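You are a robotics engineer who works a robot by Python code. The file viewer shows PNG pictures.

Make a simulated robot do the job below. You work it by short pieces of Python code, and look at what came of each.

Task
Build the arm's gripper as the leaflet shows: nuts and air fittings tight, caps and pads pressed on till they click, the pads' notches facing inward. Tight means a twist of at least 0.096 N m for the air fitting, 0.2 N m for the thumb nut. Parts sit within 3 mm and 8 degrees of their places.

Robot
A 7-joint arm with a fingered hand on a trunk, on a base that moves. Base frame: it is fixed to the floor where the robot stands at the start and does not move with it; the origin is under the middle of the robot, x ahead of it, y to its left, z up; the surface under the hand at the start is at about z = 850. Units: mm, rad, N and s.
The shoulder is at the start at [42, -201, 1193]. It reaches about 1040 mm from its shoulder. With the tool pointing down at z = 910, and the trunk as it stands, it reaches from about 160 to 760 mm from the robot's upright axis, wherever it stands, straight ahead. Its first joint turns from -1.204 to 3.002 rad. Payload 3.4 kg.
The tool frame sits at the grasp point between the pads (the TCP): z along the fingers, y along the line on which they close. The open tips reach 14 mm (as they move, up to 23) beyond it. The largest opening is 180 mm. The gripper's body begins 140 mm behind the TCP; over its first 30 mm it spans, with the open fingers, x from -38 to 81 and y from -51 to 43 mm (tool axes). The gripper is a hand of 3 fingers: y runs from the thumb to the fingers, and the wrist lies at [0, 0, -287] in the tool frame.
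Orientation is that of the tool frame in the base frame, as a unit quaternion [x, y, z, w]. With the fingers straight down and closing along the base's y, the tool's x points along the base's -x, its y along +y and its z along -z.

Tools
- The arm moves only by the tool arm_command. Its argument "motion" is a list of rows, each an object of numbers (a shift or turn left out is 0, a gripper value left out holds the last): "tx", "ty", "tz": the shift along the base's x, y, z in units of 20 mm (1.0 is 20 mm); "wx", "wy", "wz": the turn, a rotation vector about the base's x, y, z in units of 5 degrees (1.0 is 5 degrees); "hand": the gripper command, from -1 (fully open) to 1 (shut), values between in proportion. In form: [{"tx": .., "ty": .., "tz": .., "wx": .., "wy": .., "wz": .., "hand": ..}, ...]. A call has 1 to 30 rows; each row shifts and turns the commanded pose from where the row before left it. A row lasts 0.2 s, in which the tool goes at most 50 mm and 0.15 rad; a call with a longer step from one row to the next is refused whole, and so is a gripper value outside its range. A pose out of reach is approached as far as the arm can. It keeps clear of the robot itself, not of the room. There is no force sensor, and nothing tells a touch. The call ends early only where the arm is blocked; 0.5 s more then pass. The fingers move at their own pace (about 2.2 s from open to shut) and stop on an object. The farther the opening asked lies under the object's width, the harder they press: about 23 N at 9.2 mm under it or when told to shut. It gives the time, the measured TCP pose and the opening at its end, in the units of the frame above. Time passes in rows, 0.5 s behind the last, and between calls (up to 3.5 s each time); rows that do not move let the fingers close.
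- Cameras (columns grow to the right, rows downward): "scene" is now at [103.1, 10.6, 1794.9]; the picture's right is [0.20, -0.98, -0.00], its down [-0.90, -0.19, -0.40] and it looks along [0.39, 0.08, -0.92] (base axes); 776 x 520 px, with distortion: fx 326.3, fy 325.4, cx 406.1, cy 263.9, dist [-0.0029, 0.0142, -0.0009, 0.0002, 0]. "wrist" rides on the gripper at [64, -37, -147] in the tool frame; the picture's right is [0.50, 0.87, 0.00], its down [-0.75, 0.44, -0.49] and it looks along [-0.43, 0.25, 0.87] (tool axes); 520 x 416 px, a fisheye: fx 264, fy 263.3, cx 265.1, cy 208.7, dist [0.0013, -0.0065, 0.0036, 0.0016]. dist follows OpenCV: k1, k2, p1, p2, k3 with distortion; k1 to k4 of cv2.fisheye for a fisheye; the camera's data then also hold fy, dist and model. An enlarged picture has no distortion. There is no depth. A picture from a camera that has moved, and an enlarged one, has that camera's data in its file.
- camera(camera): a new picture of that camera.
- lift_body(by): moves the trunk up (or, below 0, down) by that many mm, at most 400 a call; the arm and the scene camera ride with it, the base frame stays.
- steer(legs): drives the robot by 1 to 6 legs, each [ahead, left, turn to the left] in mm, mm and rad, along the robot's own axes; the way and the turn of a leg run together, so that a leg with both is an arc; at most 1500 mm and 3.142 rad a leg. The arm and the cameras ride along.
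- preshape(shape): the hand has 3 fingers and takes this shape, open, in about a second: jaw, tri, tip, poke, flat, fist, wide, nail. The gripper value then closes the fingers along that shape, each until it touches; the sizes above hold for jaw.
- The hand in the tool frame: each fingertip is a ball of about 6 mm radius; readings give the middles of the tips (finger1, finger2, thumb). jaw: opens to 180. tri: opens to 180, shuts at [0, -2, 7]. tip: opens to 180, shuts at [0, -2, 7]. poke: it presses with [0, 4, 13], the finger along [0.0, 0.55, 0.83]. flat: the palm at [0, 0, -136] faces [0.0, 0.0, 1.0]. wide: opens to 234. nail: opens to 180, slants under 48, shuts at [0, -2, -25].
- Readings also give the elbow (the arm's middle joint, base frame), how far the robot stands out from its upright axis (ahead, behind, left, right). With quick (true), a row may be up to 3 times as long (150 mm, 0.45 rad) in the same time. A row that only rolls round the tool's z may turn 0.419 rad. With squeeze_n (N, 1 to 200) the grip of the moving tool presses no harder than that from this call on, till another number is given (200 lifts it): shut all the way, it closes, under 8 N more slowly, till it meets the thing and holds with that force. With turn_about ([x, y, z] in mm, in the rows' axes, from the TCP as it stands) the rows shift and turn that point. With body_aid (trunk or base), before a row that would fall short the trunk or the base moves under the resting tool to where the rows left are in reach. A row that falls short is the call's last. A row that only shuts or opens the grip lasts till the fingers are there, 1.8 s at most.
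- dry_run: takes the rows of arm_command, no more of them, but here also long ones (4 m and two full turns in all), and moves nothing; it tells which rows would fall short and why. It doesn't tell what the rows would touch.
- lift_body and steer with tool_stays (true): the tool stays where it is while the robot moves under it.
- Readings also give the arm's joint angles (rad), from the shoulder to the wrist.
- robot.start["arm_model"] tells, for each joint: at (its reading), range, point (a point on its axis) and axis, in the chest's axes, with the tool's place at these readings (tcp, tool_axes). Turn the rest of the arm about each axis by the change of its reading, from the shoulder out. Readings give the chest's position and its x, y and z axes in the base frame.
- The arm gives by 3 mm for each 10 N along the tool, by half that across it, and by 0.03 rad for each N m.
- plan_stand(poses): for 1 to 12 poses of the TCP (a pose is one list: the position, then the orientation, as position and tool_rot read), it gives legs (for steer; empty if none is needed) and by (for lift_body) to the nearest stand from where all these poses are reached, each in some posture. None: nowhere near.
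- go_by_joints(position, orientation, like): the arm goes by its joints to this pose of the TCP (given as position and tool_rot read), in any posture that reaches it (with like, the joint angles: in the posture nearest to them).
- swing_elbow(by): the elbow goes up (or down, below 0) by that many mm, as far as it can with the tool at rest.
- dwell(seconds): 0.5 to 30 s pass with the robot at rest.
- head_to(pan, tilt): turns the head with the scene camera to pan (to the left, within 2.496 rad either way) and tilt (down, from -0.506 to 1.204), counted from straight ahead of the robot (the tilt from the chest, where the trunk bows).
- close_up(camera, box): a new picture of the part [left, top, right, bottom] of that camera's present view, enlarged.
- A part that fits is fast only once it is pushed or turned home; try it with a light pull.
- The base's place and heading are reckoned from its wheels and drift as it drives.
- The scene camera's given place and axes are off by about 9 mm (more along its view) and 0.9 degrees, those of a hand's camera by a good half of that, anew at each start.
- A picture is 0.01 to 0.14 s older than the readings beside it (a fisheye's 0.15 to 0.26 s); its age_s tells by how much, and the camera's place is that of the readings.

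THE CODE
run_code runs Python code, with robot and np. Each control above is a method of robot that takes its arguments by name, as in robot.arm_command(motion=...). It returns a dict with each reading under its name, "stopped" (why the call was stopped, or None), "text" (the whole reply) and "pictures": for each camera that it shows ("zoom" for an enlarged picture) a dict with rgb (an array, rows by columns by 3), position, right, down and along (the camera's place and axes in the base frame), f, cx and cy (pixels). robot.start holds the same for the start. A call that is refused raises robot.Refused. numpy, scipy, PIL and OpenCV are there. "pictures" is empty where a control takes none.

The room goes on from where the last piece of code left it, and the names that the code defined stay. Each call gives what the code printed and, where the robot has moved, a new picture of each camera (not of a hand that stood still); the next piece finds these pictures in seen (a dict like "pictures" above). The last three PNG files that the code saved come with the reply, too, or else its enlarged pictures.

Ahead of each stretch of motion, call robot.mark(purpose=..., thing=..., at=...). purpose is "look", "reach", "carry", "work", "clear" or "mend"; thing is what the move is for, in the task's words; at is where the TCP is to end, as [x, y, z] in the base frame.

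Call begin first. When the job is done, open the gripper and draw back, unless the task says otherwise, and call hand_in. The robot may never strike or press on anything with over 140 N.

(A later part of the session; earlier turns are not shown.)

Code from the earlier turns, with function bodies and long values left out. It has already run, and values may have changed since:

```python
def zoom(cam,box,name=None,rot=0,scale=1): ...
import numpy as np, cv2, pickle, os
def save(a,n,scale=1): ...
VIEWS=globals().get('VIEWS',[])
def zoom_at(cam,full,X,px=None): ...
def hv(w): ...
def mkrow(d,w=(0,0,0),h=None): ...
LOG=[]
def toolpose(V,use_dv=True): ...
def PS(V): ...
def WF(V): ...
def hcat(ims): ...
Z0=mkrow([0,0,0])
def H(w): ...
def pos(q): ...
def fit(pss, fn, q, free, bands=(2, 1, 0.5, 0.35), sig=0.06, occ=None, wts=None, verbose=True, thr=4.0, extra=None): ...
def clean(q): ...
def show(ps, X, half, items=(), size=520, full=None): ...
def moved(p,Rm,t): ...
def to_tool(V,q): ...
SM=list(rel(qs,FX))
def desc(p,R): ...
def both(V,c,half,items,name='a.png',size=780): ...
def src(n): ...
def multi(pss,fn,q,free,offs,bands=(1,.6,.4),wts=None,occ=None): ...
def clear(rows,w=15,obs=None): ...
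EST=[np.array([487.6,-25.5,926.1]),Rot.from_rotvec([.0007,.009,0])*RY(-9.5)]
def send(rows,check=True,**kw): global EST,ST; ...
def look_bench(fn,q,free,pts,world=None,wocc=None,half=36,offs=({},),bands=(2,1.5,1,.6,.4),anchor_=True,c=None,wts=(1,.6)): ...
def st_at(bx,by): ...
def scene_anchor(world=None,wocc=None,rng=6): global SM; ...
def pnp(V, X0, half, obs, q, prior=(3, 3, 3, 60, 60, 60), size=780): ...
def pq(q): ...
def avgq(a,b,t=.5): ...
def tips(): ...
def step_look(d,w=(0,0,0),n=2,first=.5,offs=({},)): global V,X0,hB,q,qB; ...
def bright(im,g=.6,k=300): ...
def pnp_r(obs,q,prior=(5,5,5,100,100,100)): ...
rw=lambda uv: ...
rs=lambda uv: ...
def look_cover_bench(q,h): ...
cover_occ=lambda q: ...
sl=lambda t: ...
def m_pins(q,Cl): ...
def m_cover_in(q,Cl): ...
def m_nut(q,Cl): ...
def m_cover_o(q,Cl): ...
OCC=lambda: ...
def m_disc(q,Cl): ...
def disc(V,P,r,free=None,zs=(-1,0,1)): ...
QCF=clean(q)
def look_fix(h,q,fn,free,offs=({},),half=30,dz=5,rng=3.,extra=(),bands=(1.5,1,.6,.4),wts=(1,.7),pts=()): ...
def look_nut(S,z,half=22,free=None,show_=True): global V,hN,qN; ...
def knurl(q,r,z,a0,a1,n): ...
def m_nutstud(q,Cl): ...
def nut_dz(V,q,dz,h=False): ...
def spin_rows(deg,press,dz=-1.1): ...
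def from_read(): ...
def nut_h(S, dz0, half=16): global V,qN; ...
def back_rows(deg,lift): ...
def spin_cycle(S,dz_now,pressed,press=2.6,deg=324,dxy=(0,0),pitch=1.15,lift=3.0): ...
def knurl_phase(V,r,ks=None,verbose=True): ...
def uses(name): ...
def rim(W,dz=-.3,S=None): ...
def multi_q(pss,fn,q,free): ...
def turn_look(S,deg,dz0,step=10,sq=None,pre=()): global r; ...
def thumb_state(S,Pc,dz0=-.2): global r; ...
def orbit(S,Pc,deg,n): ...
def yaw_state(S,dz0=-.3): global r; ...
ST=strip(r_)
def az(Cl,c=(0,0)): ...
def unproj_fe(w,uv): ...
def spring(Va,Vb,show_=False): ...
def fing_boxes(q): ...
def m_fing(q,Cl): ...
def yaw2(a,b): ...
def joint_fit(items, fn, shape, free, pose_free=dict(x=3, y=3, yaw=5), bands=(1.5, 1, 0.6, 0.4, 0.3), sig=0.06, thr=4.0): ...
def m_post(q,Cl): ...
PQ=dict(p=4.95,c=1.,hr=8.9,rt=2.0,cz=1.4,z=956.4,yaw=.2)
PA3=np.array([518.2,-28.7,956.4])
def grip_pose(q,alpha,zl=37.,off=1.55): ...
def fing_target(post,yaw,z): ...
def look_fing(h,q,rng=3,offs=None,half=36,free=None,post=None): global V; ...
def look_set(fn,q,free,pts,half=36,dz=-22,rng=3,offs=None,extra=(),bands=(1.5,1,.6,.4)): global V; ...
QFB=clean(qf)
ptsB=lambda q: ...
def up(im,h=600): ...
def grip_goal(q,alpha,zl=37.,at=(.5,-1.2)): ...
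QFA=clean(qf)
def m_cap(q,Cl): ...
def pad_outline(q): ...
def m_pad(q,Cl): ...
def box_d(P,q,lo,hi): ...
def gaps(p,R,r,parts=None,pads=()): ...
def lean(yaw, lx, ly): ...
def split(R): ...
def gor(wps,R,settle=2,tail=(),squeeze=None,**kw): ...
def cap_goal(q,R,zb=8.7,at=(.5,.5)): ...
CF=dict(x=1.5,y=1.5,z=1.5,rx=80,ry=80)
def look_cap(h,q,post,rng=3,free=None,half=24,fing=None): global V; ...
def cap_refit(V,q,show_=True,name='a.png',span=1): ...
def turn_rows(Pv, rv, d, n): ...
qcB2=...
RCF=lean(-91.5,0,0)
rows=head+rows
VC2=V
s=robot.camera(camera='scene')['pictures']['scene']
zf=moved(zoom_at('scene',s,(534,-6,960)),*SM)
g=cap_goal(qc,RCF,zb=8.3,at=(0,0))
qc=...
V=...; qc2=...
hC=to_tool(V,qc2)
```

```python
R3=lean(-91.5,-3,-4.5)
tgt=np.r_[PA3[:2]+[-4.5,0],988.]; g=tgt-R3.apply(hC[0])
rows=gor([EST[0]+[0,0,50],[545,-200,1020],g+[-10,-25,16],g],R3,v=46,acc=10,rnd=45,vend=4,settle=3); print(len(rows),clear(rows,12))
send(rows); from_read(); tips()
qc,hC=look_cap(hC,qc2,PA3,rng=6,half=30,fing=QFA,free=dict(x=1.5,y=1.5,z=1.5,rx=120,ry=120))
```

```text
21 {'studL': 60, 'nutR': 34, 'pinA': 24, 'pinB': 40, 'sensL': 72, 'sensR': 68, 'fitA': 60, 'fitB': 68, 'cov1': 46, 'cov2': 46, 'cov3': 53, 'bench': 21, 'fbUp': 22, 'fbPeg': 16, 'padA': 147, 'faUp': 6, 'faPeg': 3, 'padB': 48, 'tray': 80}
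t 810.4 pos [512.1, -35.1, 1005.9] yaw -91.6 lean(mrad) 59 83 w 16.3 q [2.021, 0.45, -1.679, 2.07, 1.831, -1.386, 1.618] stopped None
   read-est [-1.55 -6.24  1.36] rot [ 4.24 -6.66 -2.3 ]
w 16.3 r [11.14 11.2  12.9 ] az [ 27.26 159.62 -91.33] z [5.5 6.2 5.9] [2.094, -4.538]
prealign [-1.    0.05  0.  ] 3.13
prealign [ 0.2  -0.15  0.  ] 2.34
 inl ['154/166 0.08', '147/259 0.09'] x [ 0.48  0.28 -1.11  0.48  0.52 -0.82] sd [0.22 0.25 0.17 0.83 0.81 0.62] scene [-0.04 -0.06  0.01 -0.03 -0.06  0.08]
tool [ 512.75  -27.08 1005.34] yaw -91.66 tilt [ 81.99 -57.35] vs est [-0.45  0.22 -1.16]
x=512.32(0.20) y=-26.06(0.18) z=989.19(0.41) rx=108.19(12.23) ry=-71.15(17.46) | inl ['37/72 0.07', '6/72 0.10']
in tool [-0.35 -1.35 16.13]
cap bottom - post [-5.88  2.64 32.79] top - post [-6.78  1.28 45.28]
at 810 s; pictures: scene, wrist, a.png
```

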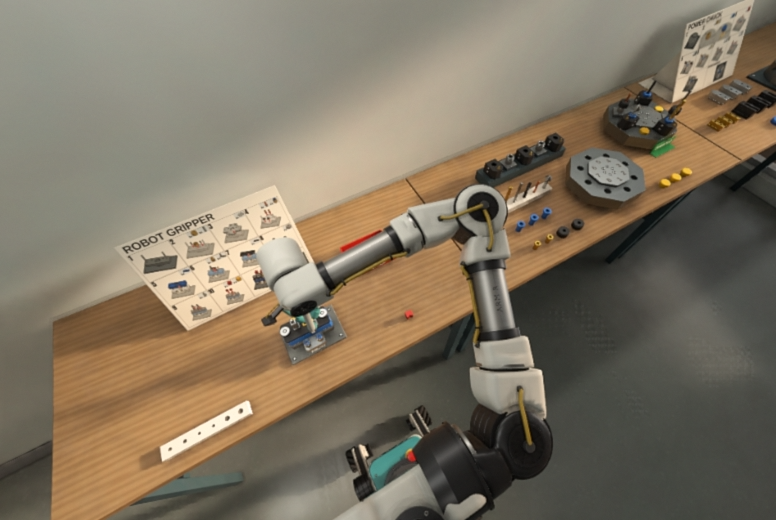

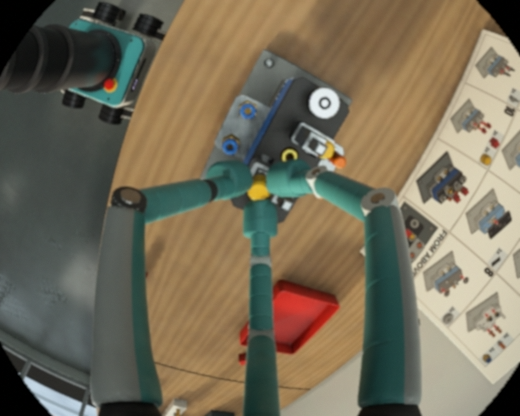

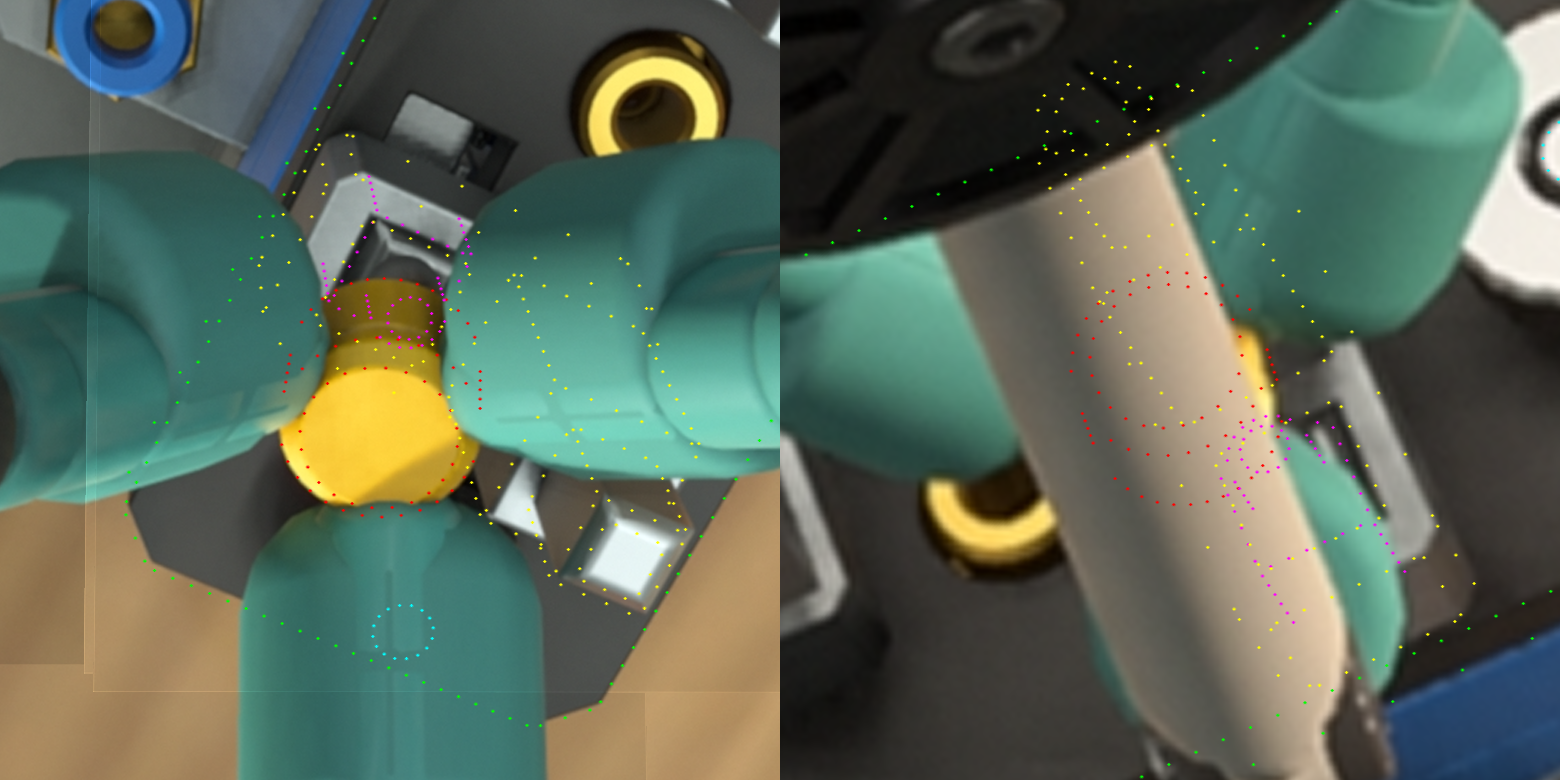

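```python
qcv=fit([[zf]],m_cover_o,clean(QCF),dict(x=2,y=2,yaw=1),bands=(1.5,1,.6,.4)); dxy=pos(qcv)[:2]-pos(QCF)[:2]; print('cover offset',dxy)
qp_=multi([[zf]],m_post,{**PQ,'x':PA3[0]+dxy[0],'y':PA3[1]+dxy[1]},dict(x=1,y=1),[dict(x=a,y=b) for a in (-.6,0,.6) for b in (-1,-.5,0,.5)],bands=(.8,.5,.35))
qa_=multi([[zf]],m_fing,{**QFA,'z':942.65,'rx':0,'ry':0,'x':QFA['x']+dxy[0],'y':QFA['y']+dxy[1]},dict(x=1,y=1,yaw=2),[dict(x=a,y=b) for a in (-.6,0,.6) for b in (-1,-.5,0,.5)],bands=(.8,.5,.35))
qb_=multi([[zf]],m_fing,{**QFB,'z':942.65,'rx':0,'ry':0,'x':QFB['x']+dxy[0],'y':QFB['y']+dxy[1]},dict(x=1,y=1,yaw=2),[dict(x=a,y=b) for a in (-.6,0,.6) for b in (-.5,0,.5,1)],bands=(.8,.5,.35))
print('post',pos(qp_)[:2]-dxy,'front',pos(qa_)[:2]-dxy,'back',pos(qb_)[:2]-dxy)
qw=multi([PS(V)],m_fing,{**QFA,'z':942.65,'rx':0,'ry':0},dict(x=1,y=1,yaw=2),[dict(x=a,y=b) for a in (-.6,0,.6) for b in (-1,-.5,0,.5)],bands=(.8,.5,.35))
save(show([zf],(526,-28,965),26,[(m_post,qp_),(m_fing,qa_)],700),'a.png')
```

```text
x=534.96(0.03) y=-6.30(0.06) yaw=0.25(0.05) | inl ['122/316 0.08']
cover offset [ 0.22 -0.07]
x=517.85(0.08) y=-30.09(0.07) | inl ['27/104 0.08']
x=533.95(0.06) y=-28.97(0.05) yaw=-179.12(0.23) | inl ['83/296 0.09']
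x=533.73(0.06) y=16.05(0.05) yaw=-0.64(0.26) | inl ['79/296 0.10']
post [517.63 -30.02] front [533.74 -28.9 ] back [533.52  16.12]
x=534.14(0.00) y=-28.94(0.06) yaw=-179.39(0.27) | inl ['61/296 0.09']
at 810 s; pictures: a.png
```

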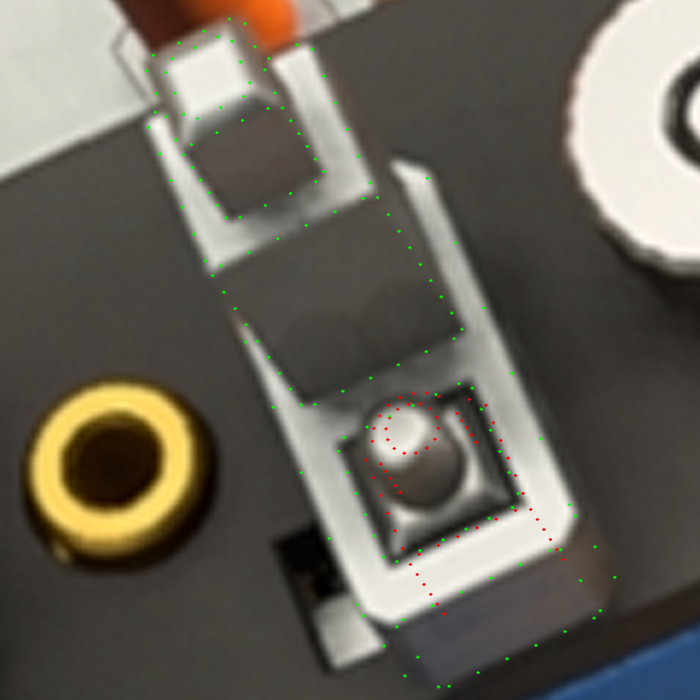

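```python
PA3=np.array([517.9,-29.05,956.4]); QFA.update(x=533.95,y=-28.93,z=942.65,rx=0,ry=0,yaw=180.7); QFB.update(x=533.6,y=16.1,z=942.65,rx=0,ry=0,yaw=-.6)
R3=lean(-91.5,-2.5,-3.8)
g1=np.r_[PA3[:2]+[-4.8,0],976.]-R3.apply(hC[0]); g2=np.r_[PA3[:2]+[-2.8,0],967.8]-R3.apply(hC[0])
ft=np.array(ST['fingertips'])
for g_ in (g1,g2): print(np.round(np.min([box_d(g_+R3.apply(ft),QFA,lo,hi) for lo,hi in fing_boxes(QFA)],0)-6.3,1))
print(gaps(g2+[2.8,0,-12],R3,11.5))
send(gor([g1,g2],R3,v=6,acc=4,vend=2,rnd=3,twin=(0,.6),settle=3)); tips()
qc,hC=look_cap(hC,qc,PA3,fing=QFA,free=dict(x=1.5,y=1.5,z=.8,rx=120,ry=120))
```

```text
[ 2.3  4.2 19.7]
[-0.   2.4 14.8]
{'back': ('ball', [22.2, 41.2, 34.7], 'link', [3.3, 51.8, 42.3]), 'front': ('ball', [-2.8, -1.6, 1.3], 'link', [3.9, 6.6, 14.3])}
t 812.1 pos [515.2, -37.3, 984.0] yaw -91.5 lean(mrad) 48 66 w 16.2 q [2.009, 0.44, -1.721, 2.061, 1.812, -1.363, 1.611] stopped None
   read-est [-0.56 -7.49  0.04] rot [-0.44 -3.89 -0.85]
w 16.2 r [10.02 10.62 12.9 ] az [ 26.05 146.91 -91.33] z [6.2 5.9 5.9] [2.094, -4.538]
prealign [ 0.55 -0.15 -0.7 ] 2.52
 inl ['158/168 0.08', '143/230 0.10'] x [ 0.36  0.05 -0.6  -0.2   1.18 -0.46] sd [0.19 0.24 0.16 0.85 0.79 0.59] scene [-0.04  0.05  0.01 -0.05 -0.04  0.05]
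tool [516.46 -29.96 982.62] yaw -91.72 tilt [ 65.55 -47.59] vs est [ 0.7  -0.15 -1.34]
x=515.58(0.22) y=-29.18(0.23) z=966.53(0.57) rx=81.49(13.97) ry=-48.67(19.43) | inl ['37/72 0.06', '5/72 0.14']
in tool [-0.32 -1.64 16.05]
cap bottom - post [-2.32 -0.13 10.13] top - post [-2.94 -1.15 22.67]
at 812 s; pictures: scene, wrist, a.png
```

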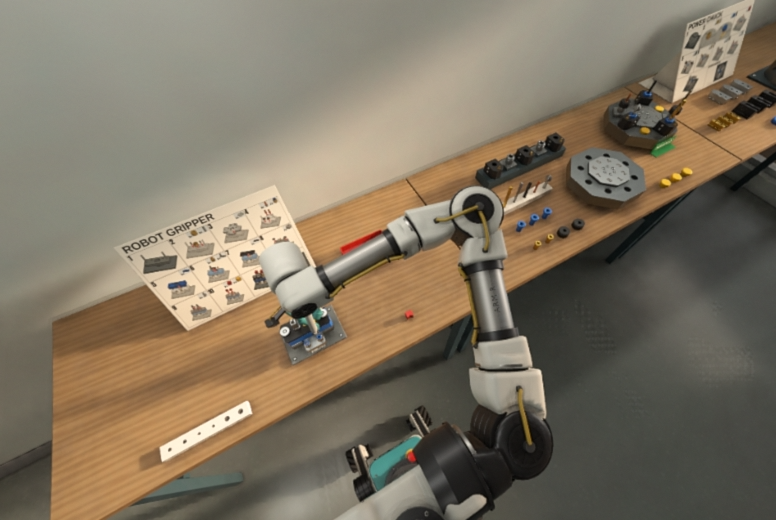

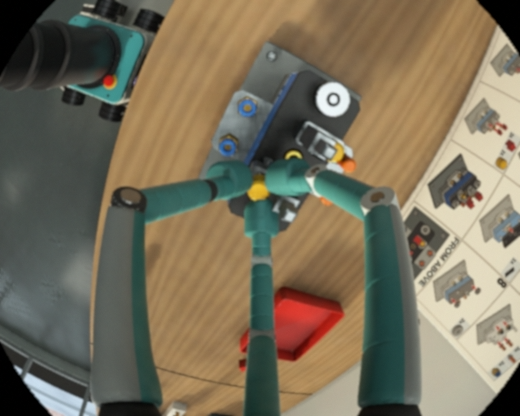

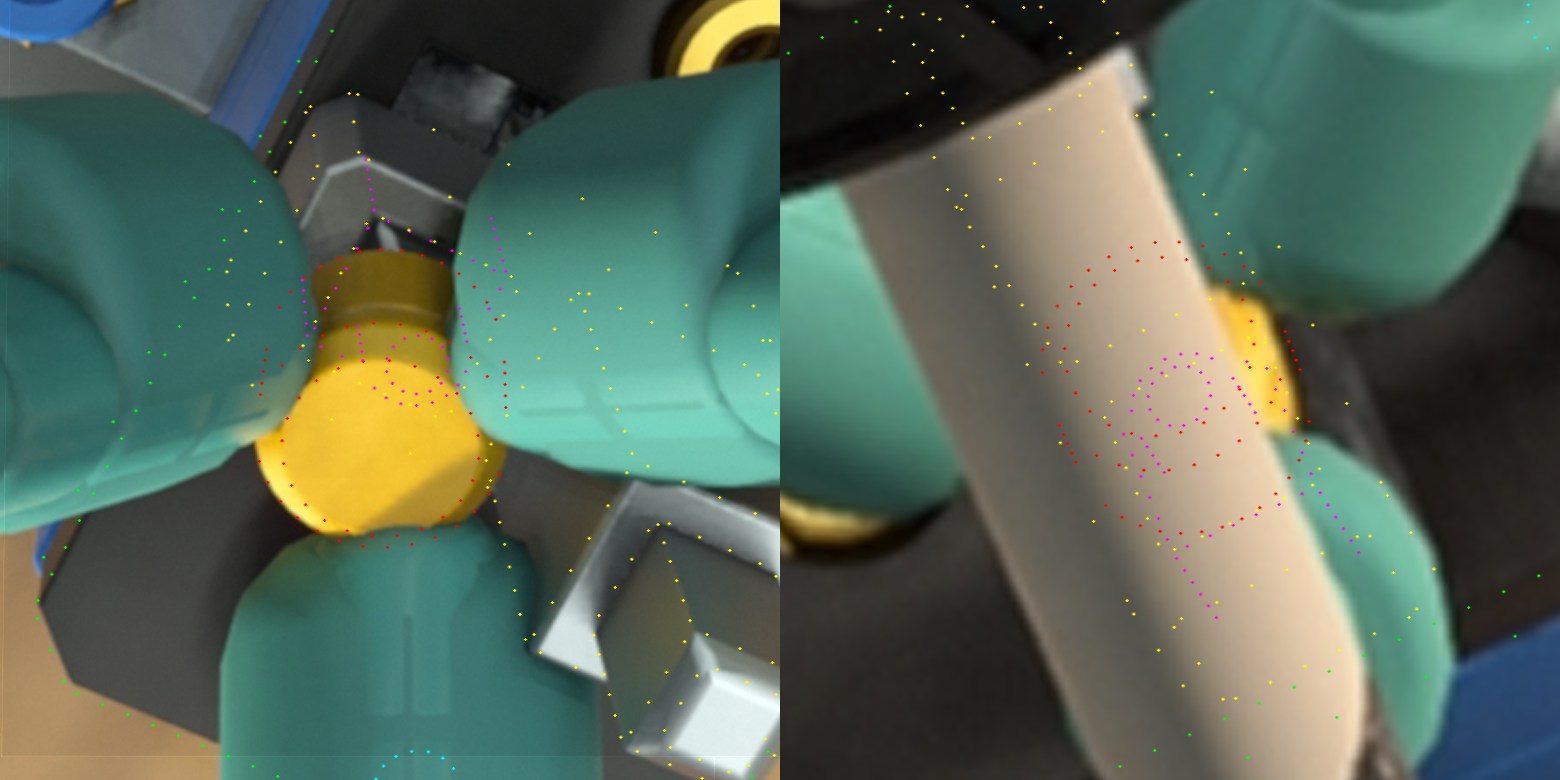

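```python
send([mkrow([1.2,0,0]),mkrow([1.1,0,0]),Z0,Z0]); tips()
qc,hC=look_cap(hC,qc,PA3,fing=QFA,free=dict(x=1.5,y=1.5,z=.5,rx=120,ry=120))
```

```text
t 813.0 pos [517.0, -38.1, 983.1] yaw -91.6 lean(mrad) 49 67 w 17.0 q [2.007, 0.44, -1.721, 2.056, 1.812, -1.365, 1.606] stopped None
   read-est [-1.76 -8.14  0.48] rot [ 1.62 -1.6   1.66]
w 17.0 r [10.02 10.62 12.9 ] az [ 26.05 146.91 -91.33] z [6.2 5.9 5.9] [2.094, -4.538]
prealign [-0.85 -0.15  1.4 ] 2.43
 inl ['145/171 0.07', '155/234 0.10'] x [ 0.13 -0.07 -0.54  0.04  0.32 -0.28] sd [0.18 0.21 0.16 0.77 0.77 0.57] scene [ 0.08  0.01  0.01 -0.03 -0.08  0.03]
tool [517.98 -30.18 983.46] yaw -91.70 tilt [ 67.58 -47.69] vs est [-0.78 -0.22  0.84]
x=516.98(0.28) y=-29.54(0.17) z=967.21(0.37) rx=93.90(14.51) ry=-37.00(21.48) | inl ['33/72 0.06', '6/72 0.10']
in tool [-0.51 -1.76 16.18]
cap bottom - post [-0.92 -0.49 10.81] top - post [-1.39 -1.67 23.35]
at 813 s; pictures: scene, wrist, a.png
```

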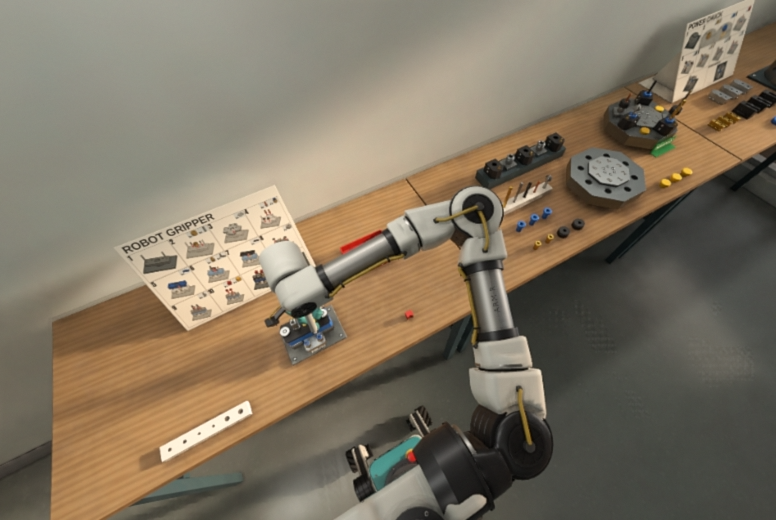

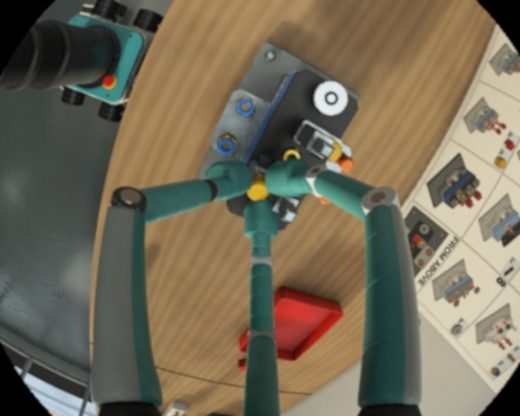

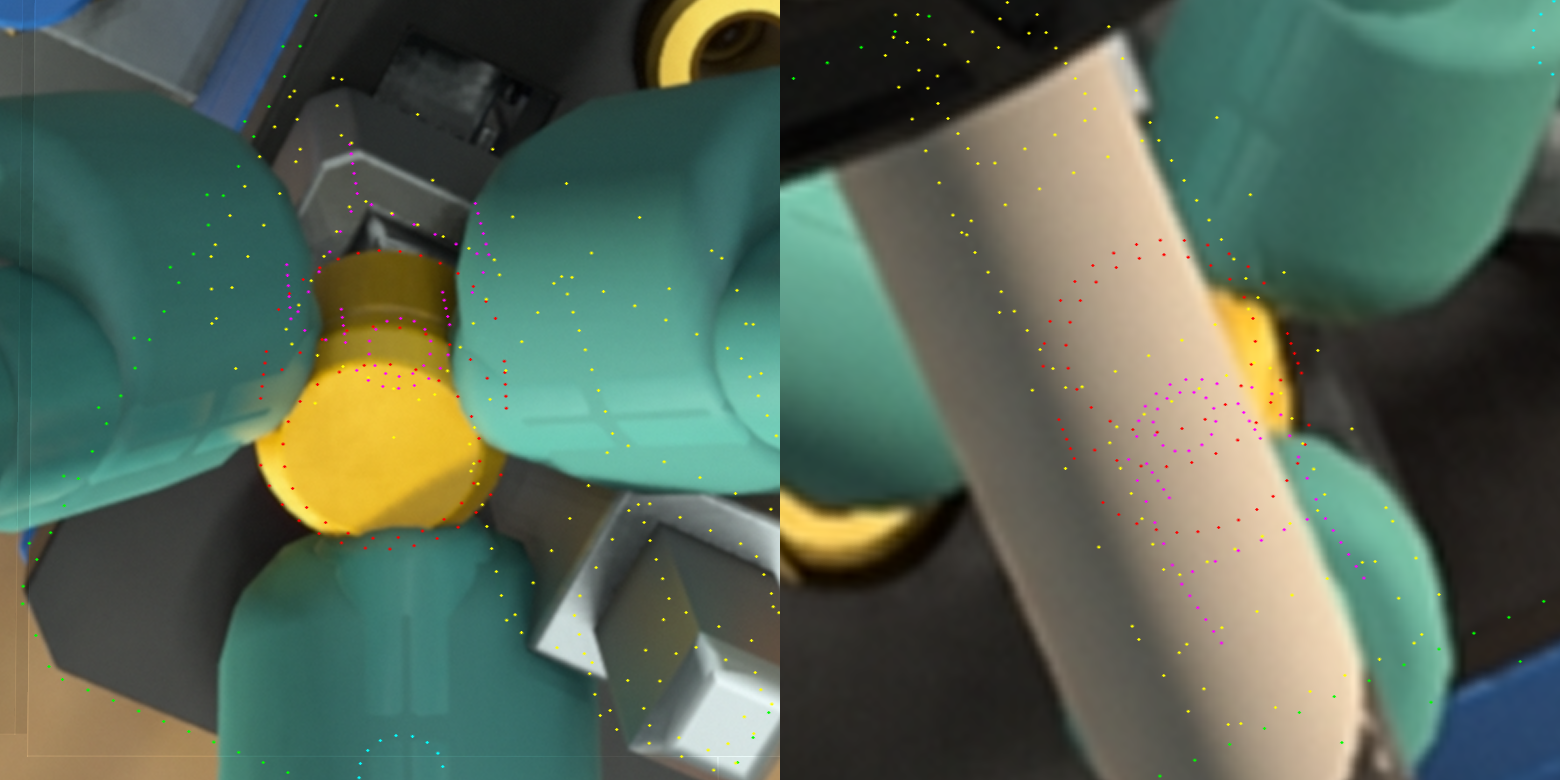

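```python
send([mkrow([1.1,0,0]),mkrow([.8,0,-.6]),Z0,Z0]); tips()
qc,hC=look_cap(hC,qc,PA3,fing=QFA,free=dict(x=1.5,y=1.5,z=.5,rx=120,ry=120),half=18)
```

```text
t 814.0 pos [517.2, -37.4, 981.5] yaw -91.6 lean(mrad) 49 67 w 17.0 q [2.004, 0.438, -1.723, 2.053, 1.808, -1.365, 1.602] stopped None
   read-est [-2.68 -7.22 -1.36] rot [-0.39 -1.49  1.32]
w 17.0 r [10.02  9.47 12.9 ] az [ 26.05 158.31 -91.33] z [6.2 5.9 5.9] [2.094, -4.538]
prealign [-0.15  0.2   0.7 ] 2.5
 inl ['150/164 0.09', '149/238 0.10'] x [ 0.12 -0.12 -0.53  1.25  0.21 -1.23] sd [0.2  0.21 0.18 0.8  0.79 0.6 ] scene [-0.01  0.01  0.01 -0.03 -0.08  0.01]
tool [519.74 -29.96 982.95] yaw -91.70 tilt [ 63.85 -48.04] vs est [-0.14  0.22  0.09]
x=518.91(0.23) y=-29.19(0.20) z=966.69(0.41) rx=103.34(14.15) ry=-58.92(20.92) | inl ['33/72 0.07', '4/72 0.12']
in tool [-0.32 -1.6  16.21]
cap bottom - post [ 1.01 -0.14 10.29] top - post [ 0.27 -1.44 22.8 ]
at 814 s; pictures: scene, wrist, a.png
```

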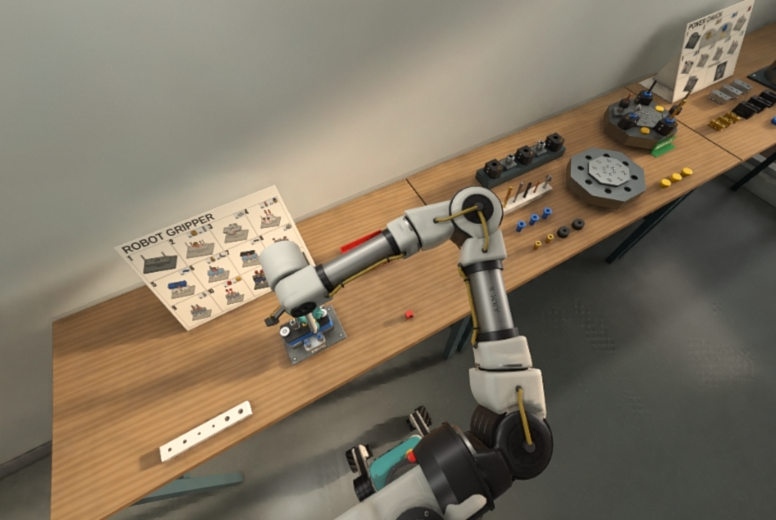

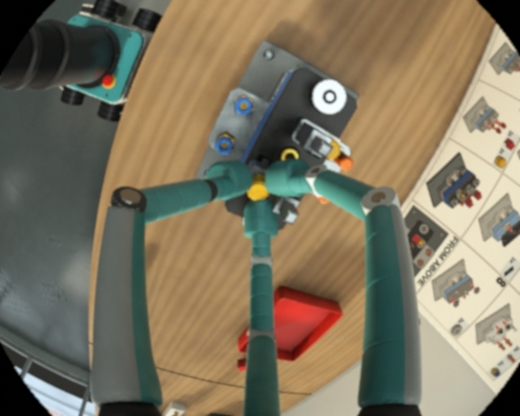

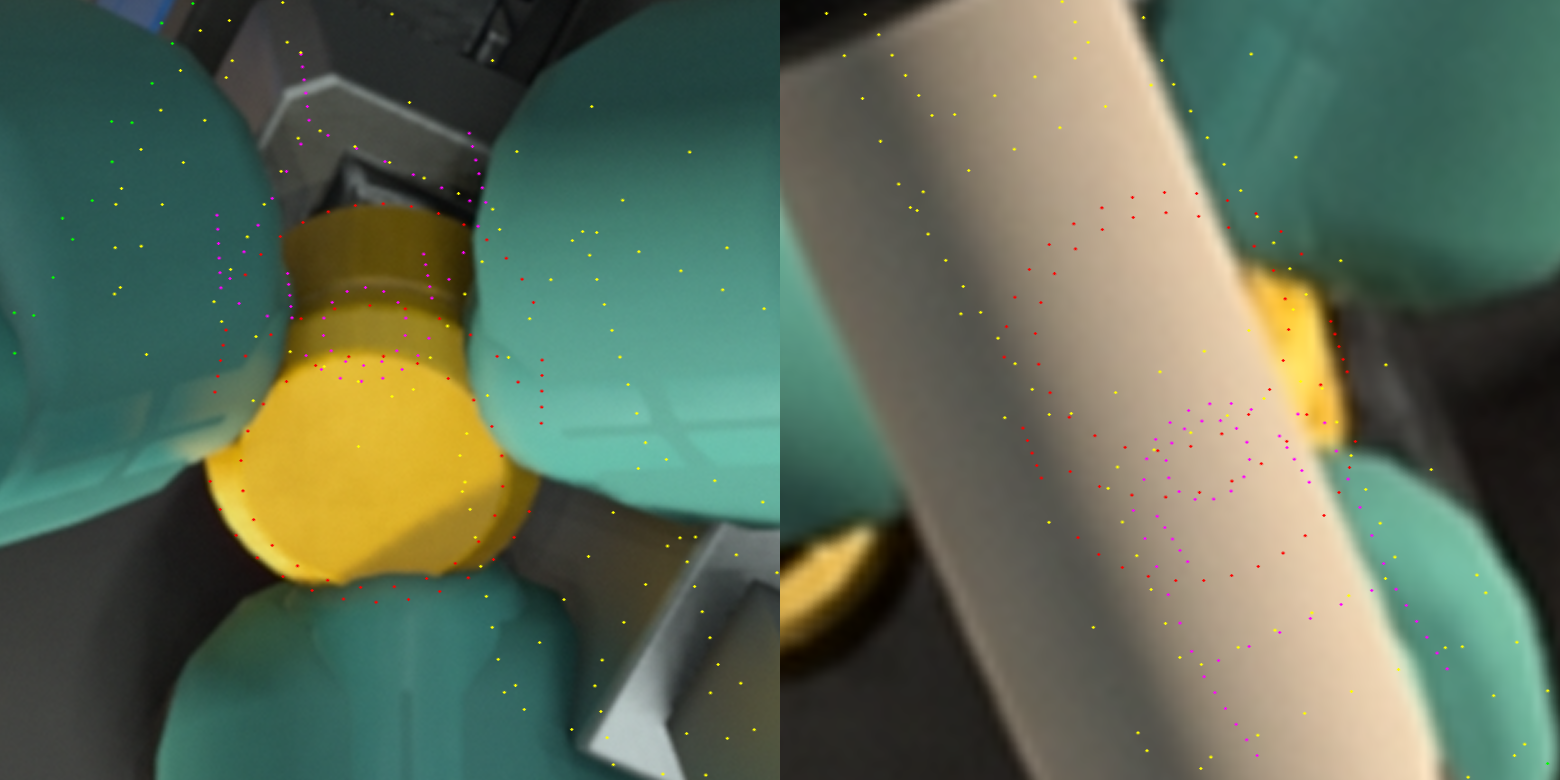

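```python
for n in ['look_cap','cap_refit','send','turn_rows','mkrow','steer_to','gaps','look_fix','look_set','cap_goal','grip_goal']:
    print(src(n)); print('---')
pq(qc); print(EST)
```

```text
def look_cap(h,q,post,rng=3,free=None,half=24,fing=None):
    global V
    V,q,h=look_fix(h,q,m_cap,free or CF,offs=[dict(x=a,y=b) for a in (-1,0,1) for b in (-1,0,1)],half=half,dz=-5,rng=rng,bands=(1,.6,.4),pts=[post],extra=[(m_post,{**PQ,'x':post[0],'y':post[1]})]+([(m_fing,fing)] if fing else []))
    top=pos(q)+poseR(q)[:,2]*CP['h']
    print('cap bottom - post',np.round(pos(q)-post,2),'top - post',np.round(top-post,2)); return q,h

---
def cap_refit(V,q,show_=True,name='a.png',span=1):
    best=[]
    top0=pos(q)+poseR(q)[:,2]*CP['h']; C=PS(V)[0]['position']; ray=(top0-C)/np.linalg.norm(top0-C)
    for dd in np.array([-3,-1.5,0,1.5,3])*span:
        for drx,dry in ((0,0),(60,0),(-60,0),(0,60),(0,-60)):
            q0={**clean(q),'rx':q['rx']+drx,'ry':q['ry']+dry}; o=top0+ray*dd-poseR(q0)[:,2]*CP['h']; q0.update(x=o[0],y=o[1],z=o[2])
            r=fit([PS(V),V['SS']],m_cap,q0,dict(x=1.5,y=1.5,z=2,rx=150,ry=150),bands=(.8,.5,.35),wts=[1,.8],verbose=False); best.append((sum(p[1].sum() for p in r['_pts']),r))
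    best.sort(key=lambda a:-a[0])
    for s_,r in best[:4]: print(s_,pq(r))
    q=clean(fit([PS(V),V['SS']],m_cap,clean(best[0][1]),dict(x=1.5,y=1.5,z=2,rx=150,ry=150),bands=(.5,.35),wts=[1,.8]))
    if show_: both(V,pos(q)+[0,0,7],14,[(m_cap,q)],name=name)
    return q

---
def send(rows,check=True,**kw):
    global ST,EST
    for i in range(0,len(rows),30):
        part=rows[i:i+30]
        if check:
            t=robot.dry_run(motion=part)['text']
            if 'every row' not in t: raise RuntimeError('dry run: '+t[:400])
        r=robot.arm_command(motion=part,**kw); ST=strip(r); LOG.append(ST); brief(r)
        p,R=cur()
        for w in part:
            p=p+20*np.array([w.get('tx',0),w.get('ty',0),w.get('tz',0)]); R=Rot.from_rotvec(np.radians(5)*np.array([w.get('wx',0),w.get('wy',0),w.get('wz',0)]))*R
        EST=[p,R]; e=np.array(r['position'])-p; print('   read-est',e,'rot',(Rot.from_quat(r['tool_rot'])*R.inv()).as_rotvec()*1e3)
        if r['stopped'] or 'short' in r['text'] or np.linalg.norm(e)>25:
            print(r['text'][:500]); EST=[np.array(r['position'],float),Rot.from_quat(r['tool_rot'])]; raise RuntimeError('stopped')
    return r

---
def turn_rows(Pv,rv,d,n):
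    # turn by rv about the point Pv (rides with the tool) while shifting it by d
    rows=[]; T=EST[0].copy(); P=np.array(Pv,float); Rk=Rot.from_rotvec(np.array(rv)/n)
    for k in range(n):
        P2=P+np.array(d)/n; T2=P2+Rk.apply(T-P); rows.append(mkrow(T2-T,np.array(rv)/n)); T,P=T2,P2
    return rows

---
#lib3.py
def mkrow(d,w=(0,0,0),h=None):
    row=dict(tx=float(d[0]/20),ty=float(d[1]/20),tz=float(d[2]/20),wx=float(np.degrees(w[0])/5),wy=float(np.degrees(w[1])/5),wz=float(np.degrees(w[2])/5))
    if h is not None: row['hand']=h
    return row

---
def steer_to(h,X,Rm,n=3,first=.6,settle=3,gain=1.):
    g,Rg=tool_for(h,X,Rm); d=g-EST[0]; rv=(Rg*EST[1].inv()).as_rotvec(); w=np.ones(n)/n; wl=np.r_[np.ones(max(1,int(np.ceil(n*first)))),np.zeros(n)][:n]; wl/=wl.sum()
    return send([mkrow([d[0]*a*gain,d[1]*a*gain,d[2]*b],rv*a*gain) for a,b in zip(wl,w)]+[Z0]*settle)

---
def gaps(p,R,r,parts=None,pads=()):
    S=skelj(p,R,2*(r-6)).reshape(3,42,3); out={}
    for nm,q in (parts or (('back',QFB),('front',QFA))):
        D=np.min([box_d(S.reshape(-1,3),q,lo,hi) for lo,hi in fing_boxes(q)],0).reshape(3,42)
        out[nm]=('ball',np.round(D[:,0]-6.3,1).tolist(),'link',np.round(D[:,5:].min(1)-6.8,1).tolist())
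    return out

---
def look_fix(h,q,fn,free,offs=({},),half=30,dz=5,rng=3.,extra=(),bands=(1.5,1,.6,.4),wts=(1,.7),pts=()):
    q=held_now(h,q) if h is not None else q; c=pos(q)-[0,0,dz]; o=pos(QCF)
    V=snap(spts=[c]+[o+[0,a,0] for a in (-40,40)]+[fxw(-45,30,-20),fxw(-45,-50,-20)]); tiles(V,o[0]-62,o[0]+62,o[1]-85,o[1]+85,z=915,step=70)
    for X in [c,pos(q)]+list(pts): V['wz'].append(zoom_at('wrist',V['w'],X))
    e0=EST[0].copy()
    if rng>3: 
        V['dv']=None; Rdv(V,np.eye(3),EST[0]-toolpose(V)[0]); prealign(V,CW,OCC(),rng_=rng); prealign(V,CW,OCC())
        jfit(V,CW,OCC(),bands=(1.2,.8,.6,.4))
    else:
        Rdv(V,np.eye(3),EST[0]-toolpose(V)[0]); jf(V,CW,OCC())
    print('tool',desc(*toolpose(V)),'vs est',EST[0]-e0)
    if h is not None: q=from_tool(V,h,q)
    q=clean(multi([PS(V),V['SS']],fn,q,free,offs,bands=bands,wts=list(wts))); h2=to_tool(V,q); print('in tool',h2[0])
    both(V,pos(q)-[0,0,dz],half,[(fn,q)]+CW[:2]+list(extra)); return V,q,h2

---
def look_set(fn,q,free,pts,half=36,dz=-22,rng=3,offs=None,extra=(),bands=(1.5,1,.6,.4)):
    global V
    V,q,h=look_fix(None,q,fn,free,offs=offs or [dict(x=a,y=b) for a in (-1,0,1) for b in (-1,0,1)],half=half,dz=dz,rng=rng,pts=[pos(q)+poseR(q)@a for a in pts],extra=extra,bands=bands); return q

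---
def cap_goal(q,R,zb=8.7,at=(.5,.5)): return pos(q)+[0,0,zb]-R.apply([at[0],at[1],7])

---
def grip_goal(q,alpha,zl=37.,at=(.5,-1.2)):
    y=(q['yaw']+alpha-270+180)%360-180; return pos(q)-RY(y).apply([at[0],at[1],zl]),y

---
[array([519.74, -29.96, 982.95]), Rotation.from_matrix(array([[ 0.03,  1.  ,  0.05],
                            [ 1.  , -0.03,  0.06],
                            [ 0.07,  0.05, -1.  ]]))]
at 814 s; pictures: none, as the robot has not moved
```

```python
print(pq(qc))
send([mkrow([.35,-.3,-.6]),mkrow([.15,-.1,-1.6]),mkrow([0,0,-2.3]),Z0,Z0])
qc,hC=look_cap(hC,qc,PA3,fing=QFA,free=dict(x=1.5,y=1.5,z=1.5,rx=120,ry=120))
```

```text
{'x': 518.91, 'y': -29.19, 'z': 966.69, 'yaw': -0.26, 'rx': 103.34, 'ry': -58.92}
t 815.4 pos [519.5, -37.6, 978.5] yaw -91.6 lean(mrad) 49 67 w 17.2 q [1.998, 0.438, -1.728, 2.053, 1.799, -1.36, 1.604] stopped None
   read-est [-0.74 -7.24  0.05] rot [ 3.34 -1.14  1.47]
prealign [0.55 0.2  0.7 ] 2.6
 inl ['151/166 0.07', '156/241 0.09'] x [ 0.26 -0.24 -0.26  0.5   0.45  0.18] sd [0.18 0.22 0.15 0.8  0.76 0.53] scene [ 0.07 -0.05  0.01 -0.02 -0.07  0.  ]
tool [520.99 -30.31 978.84] yaw -91.71 tilt [ 66.   -48.68] vs est [0.75 0.04 0.4 ]
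x=520.43(0.19) y=-29.36(0.20) z=962.47(0.40) rx=79.17(13.46) ry=-77.81(16.79) | inl ['37/72 0.06', '5/72 0.06']
in tool [-0.17 -1.36 16.35]
cap bottom - post [ 2.53 -0.31  6.07] top - post [ 1.55 -1.3  18.6 ]
at 815 s; pictures: scene, wrist, a.png
```

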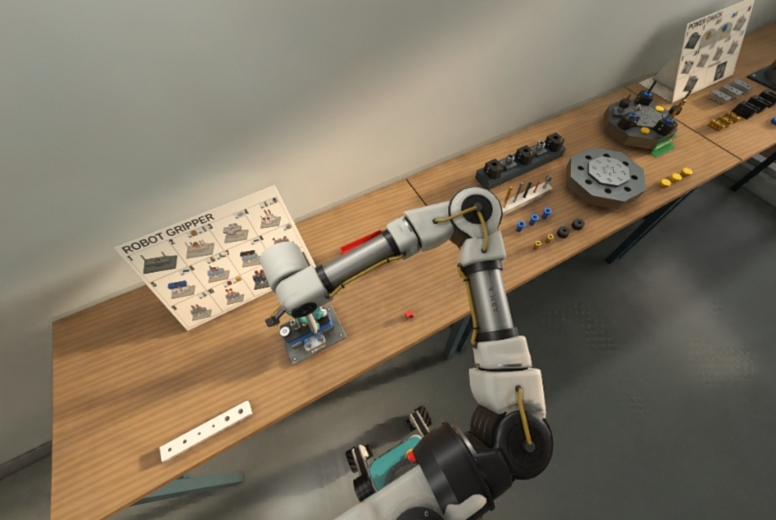

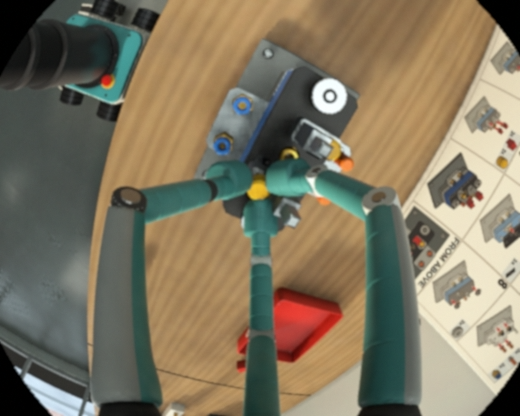

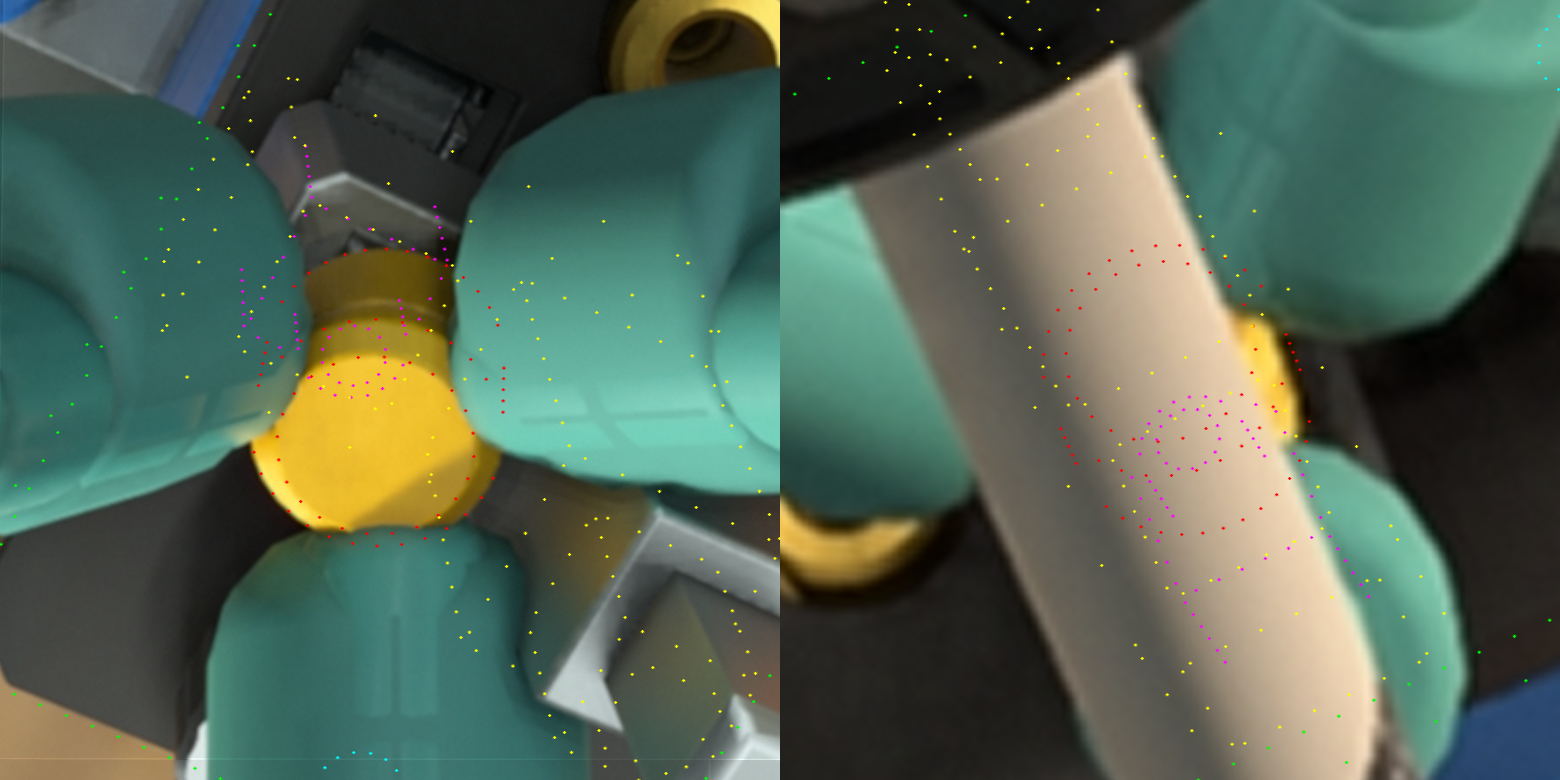

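```python
for L in LOG[-6:]: print(L['position'], L.get('opening'), {k:L[k] for k in L if 'tip' in k or 'finger' in k or 'thumb' in k})
q2=cap_refit(V,qc,show_=False)
print(pq(q2))
W_=PS(V)[0]
both(V,np.array([519.5,-29.3,960.]),14,[],name='a.png')
```

```text
[710.9, -519.5, 882.1] None {'fingertips': [[9.9, 5.1, 5.5], [-10.2, 5.5, 5.9], [-0.3, -12.9, 5.9]]}
[512.1, -35.1, 1005.9] None {'fingertips': [[9.9, 5.1, 5.5], [-10.5, 3.9, 6.2], [-0.3, -12.9, 5.9]]}
[515.2, -37.3, 984.0] None {'fingertips': [[9.0, 4.4, 6.2], [-8.9, 5.8, 5.9], [-0.3, -12.9, 5.9]]}
[517.0, -38.1, 983.1] None {'fingertips': [[9.0, 4.4, 6.2], [-8.9, 5.8, 5.9], [-0.3, -12.9, 5.9]]}
[517.2, -37.4, 981.5] None {'fingertips': [[9.0, 4.4, 6.2], [-8.8, 3.5, 5.9], [-0.3, -12.9, 5.9]]}
[519.5, -37.6, 978.5] None {'fingertips': [[9.0, 4.4, 6.2], [-8.8, 3.5, 5.9], [-0.3, -12.9, 5.9]]}
52 {'x': 520.08, 'y': -28.71, 'z': 964.44, 'yaw': -0.26, 'rx': 78.92, 'ry': -88.24}
51 {'x': 520.01, 'y': -28.76, 'z': 964.43, 'yaw': -0.26, 'rx': 75.21, 'ry': -81.16}
51 {'x': 520.09, 'y': -28.77, 'z': 964.3, 'yaw': -0.26, 'rx': 77.39, 'ry': -85.15}
50 {'x': 519.98, 'y': -28.77, 'z': 964.44, 'yaw': -0.26, 'rx': 73.0, 'ry': -77.36}
x=520.09(0.18) y=-28.74(0.12) z=964.36(0.28) rx=78.08(11.61) ry=-87.36(15.16) | inl ['35/72 0.07', '16/72 0.10']
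{'x': 520.09, 'y': -28.74, 'z': 964.36, 'yaw': -0.26, 'rx': 78.08, 'ry': -87.36}
at 815 s; pictures: a.png
```

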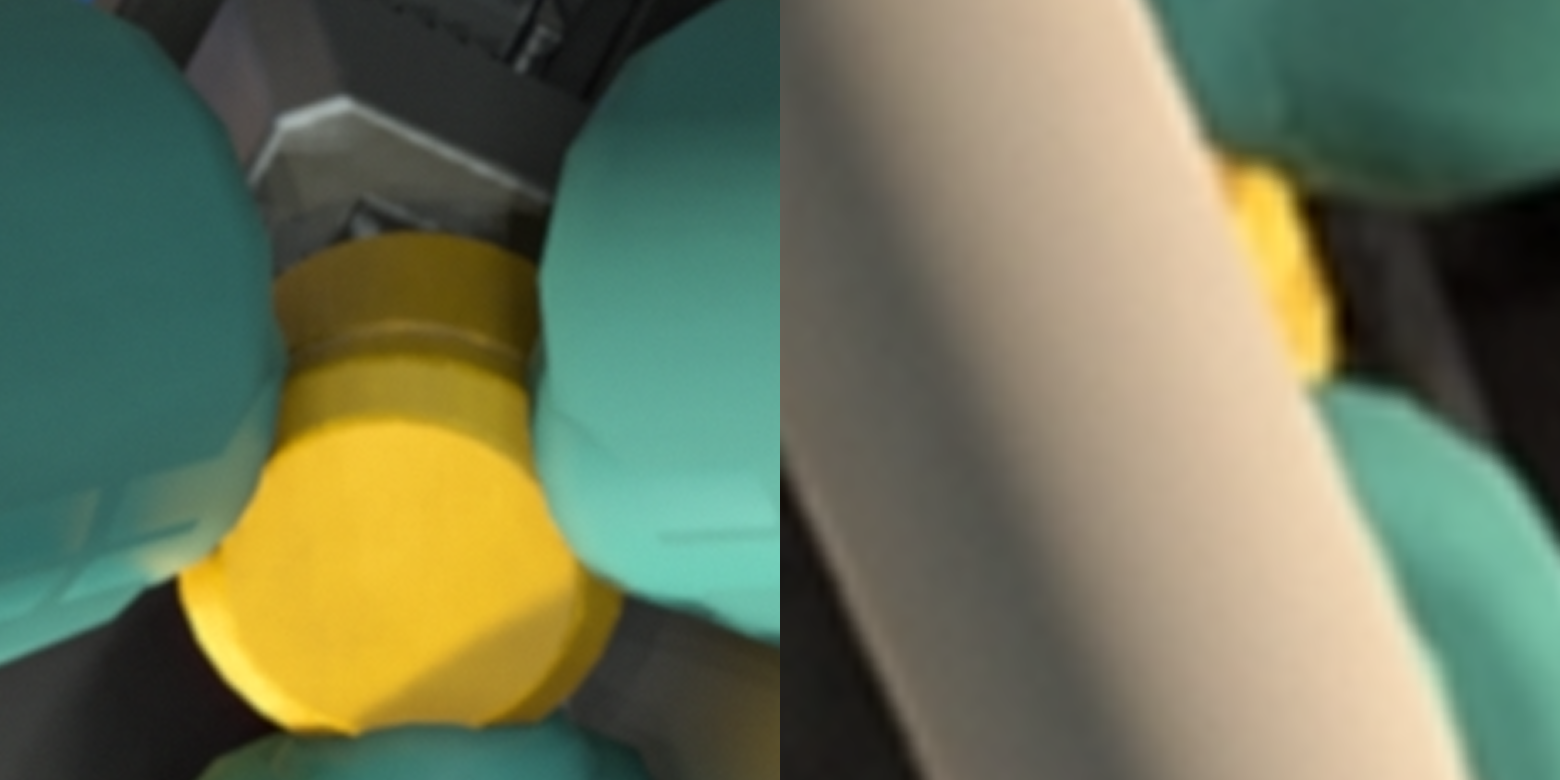

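```python
ims=[]
for Vv in VIEWS[-3:]:
    T,R=toolpose(Vv)
    X=T+R.apply([-.2,-1.3,11.])
    ims.append(show(PS(Vv),X,12,[],size=520,full=WF(Vv)))
    print(Vv['id'],desc(T,R))
save(hcat(ims),'a.png')
```

```text
Traceback (most recent call last):
  File "code450", line 4, in <module>
    X=T+R.apply([-.2,-1.3,11.])
        ^^^^^^^
AttributeError: 'numpy.ndarray' object has no attribute 'apply'
at 815 s; pictures: none, as the robot has not moved
```

```python
ims=[]
for Vv in VIEWS[-3:]:
    T,R=toolpose(Vv)
    X=T+R@np.array([-.2,-1.3,11.])
    ims.append(show(PS(Vv),X,12,[],size=520,full=WF(Vv)))
    print(Vv['id'],desc(T,R))
save(hcat(ims),'a.png')
```

```text
302 [517.98 -30.18 983.46] yaw -91.70 tilt [ 67.58 -47.69]
303 [519.74 -29.96 982.95] yaw -91.70 tilt [ 63.85 -48.04]
304 [520.99 -30.31 978.84] yaw -91.71 tilt [ 66.   -48.68]
at 815 s; pictures: a.png
```

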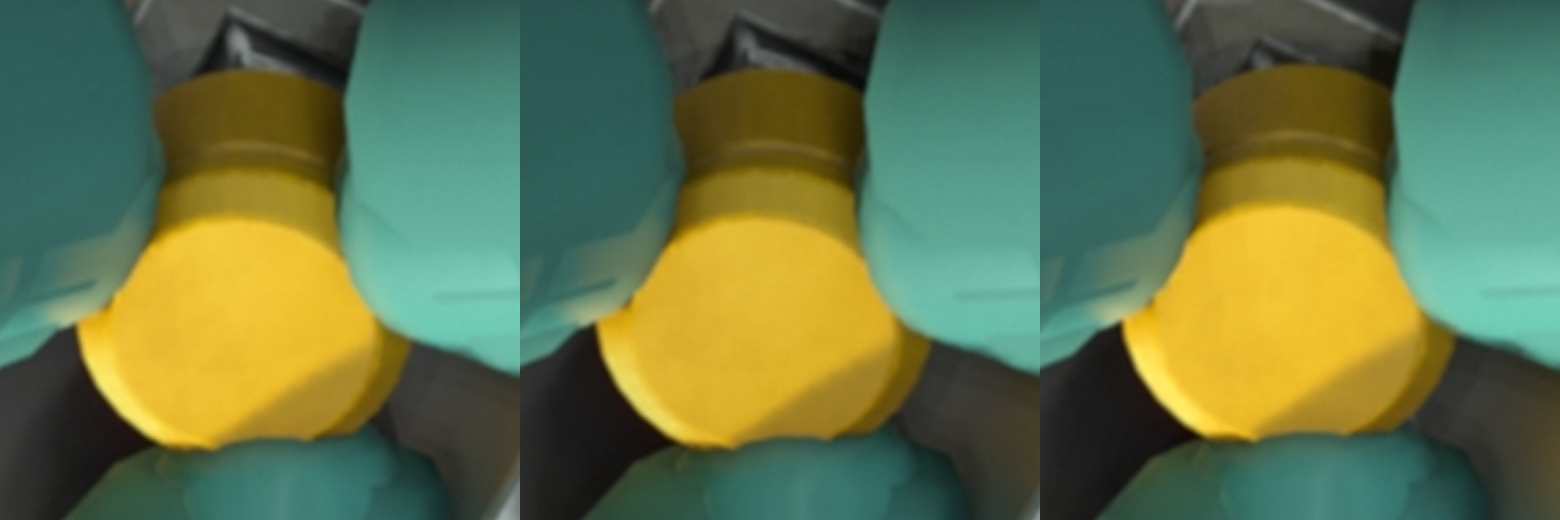

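```python
print(gaps(EST[0],EST[1],10.3))
robot.mark(purpose='work',thing='cap',at=[520,-30,972])
rows=turn_rows(pos(qc),[-.012,.0,0],[-.9,.2,-4.0],3)+[Z0,Z0]
send(rows)
qc,hC=look_cap(hC,qc,PA3,fing=QFA,free=dict(x=1.5,y=1.5,z=1.0,rx=120,ry=120))
```

```text
{'back': ('ball', [24.3, 42.1, 35.6], 'link', [6.6, 51.2, 40.6]), 'front': ('ball', [-5.0, -2.9, 8.1], 'link', [2.3, 6.1, 19.0])}
t 816.5 pos [519.0, -38.8, 974.8] yaw -91.1 lean(mrad) 46 50 w 17.3 q [1.995, 0.424, -1.733, 2.047, 1.796, -1.368, 1.6] stopped None
   read-est [-1.09 -8.88 -0.05] rot [-4.03  2.42  9.71]
prealign [-0.85  0.2   0.7 ] 2.45
 inl ['150/167 0.08', '146/231 0.09'] x [ 0.3  -0.07 -0.19  0.99  0.6  -1.49] sd [0.18 0.2  0.16 0.81 0.77 0.6 ] scene [-0.04  0.11 -0.01 -0.05 -0.07 -0.  ]
tool [519.37 -29.7  975.28] yaw -91.14 tilt [ 51.42 -46.24] vs est [-0.73  0.22  0.42]
x=518.98(0.18) y=-28.76(0.18) z=958.90(0.36) rx=62.69(12.40) ry=-98.99(16.01) | inl ['32/72 0.05', '6/72 0.09']
in tool [ 0.08 -1.14 16.36]
cap bottom - post [1.08 0.29 2.5 ] top - post [-0.16 -0.5  15.02]
at 817 s; pictures: scene, wrist, a.png
```

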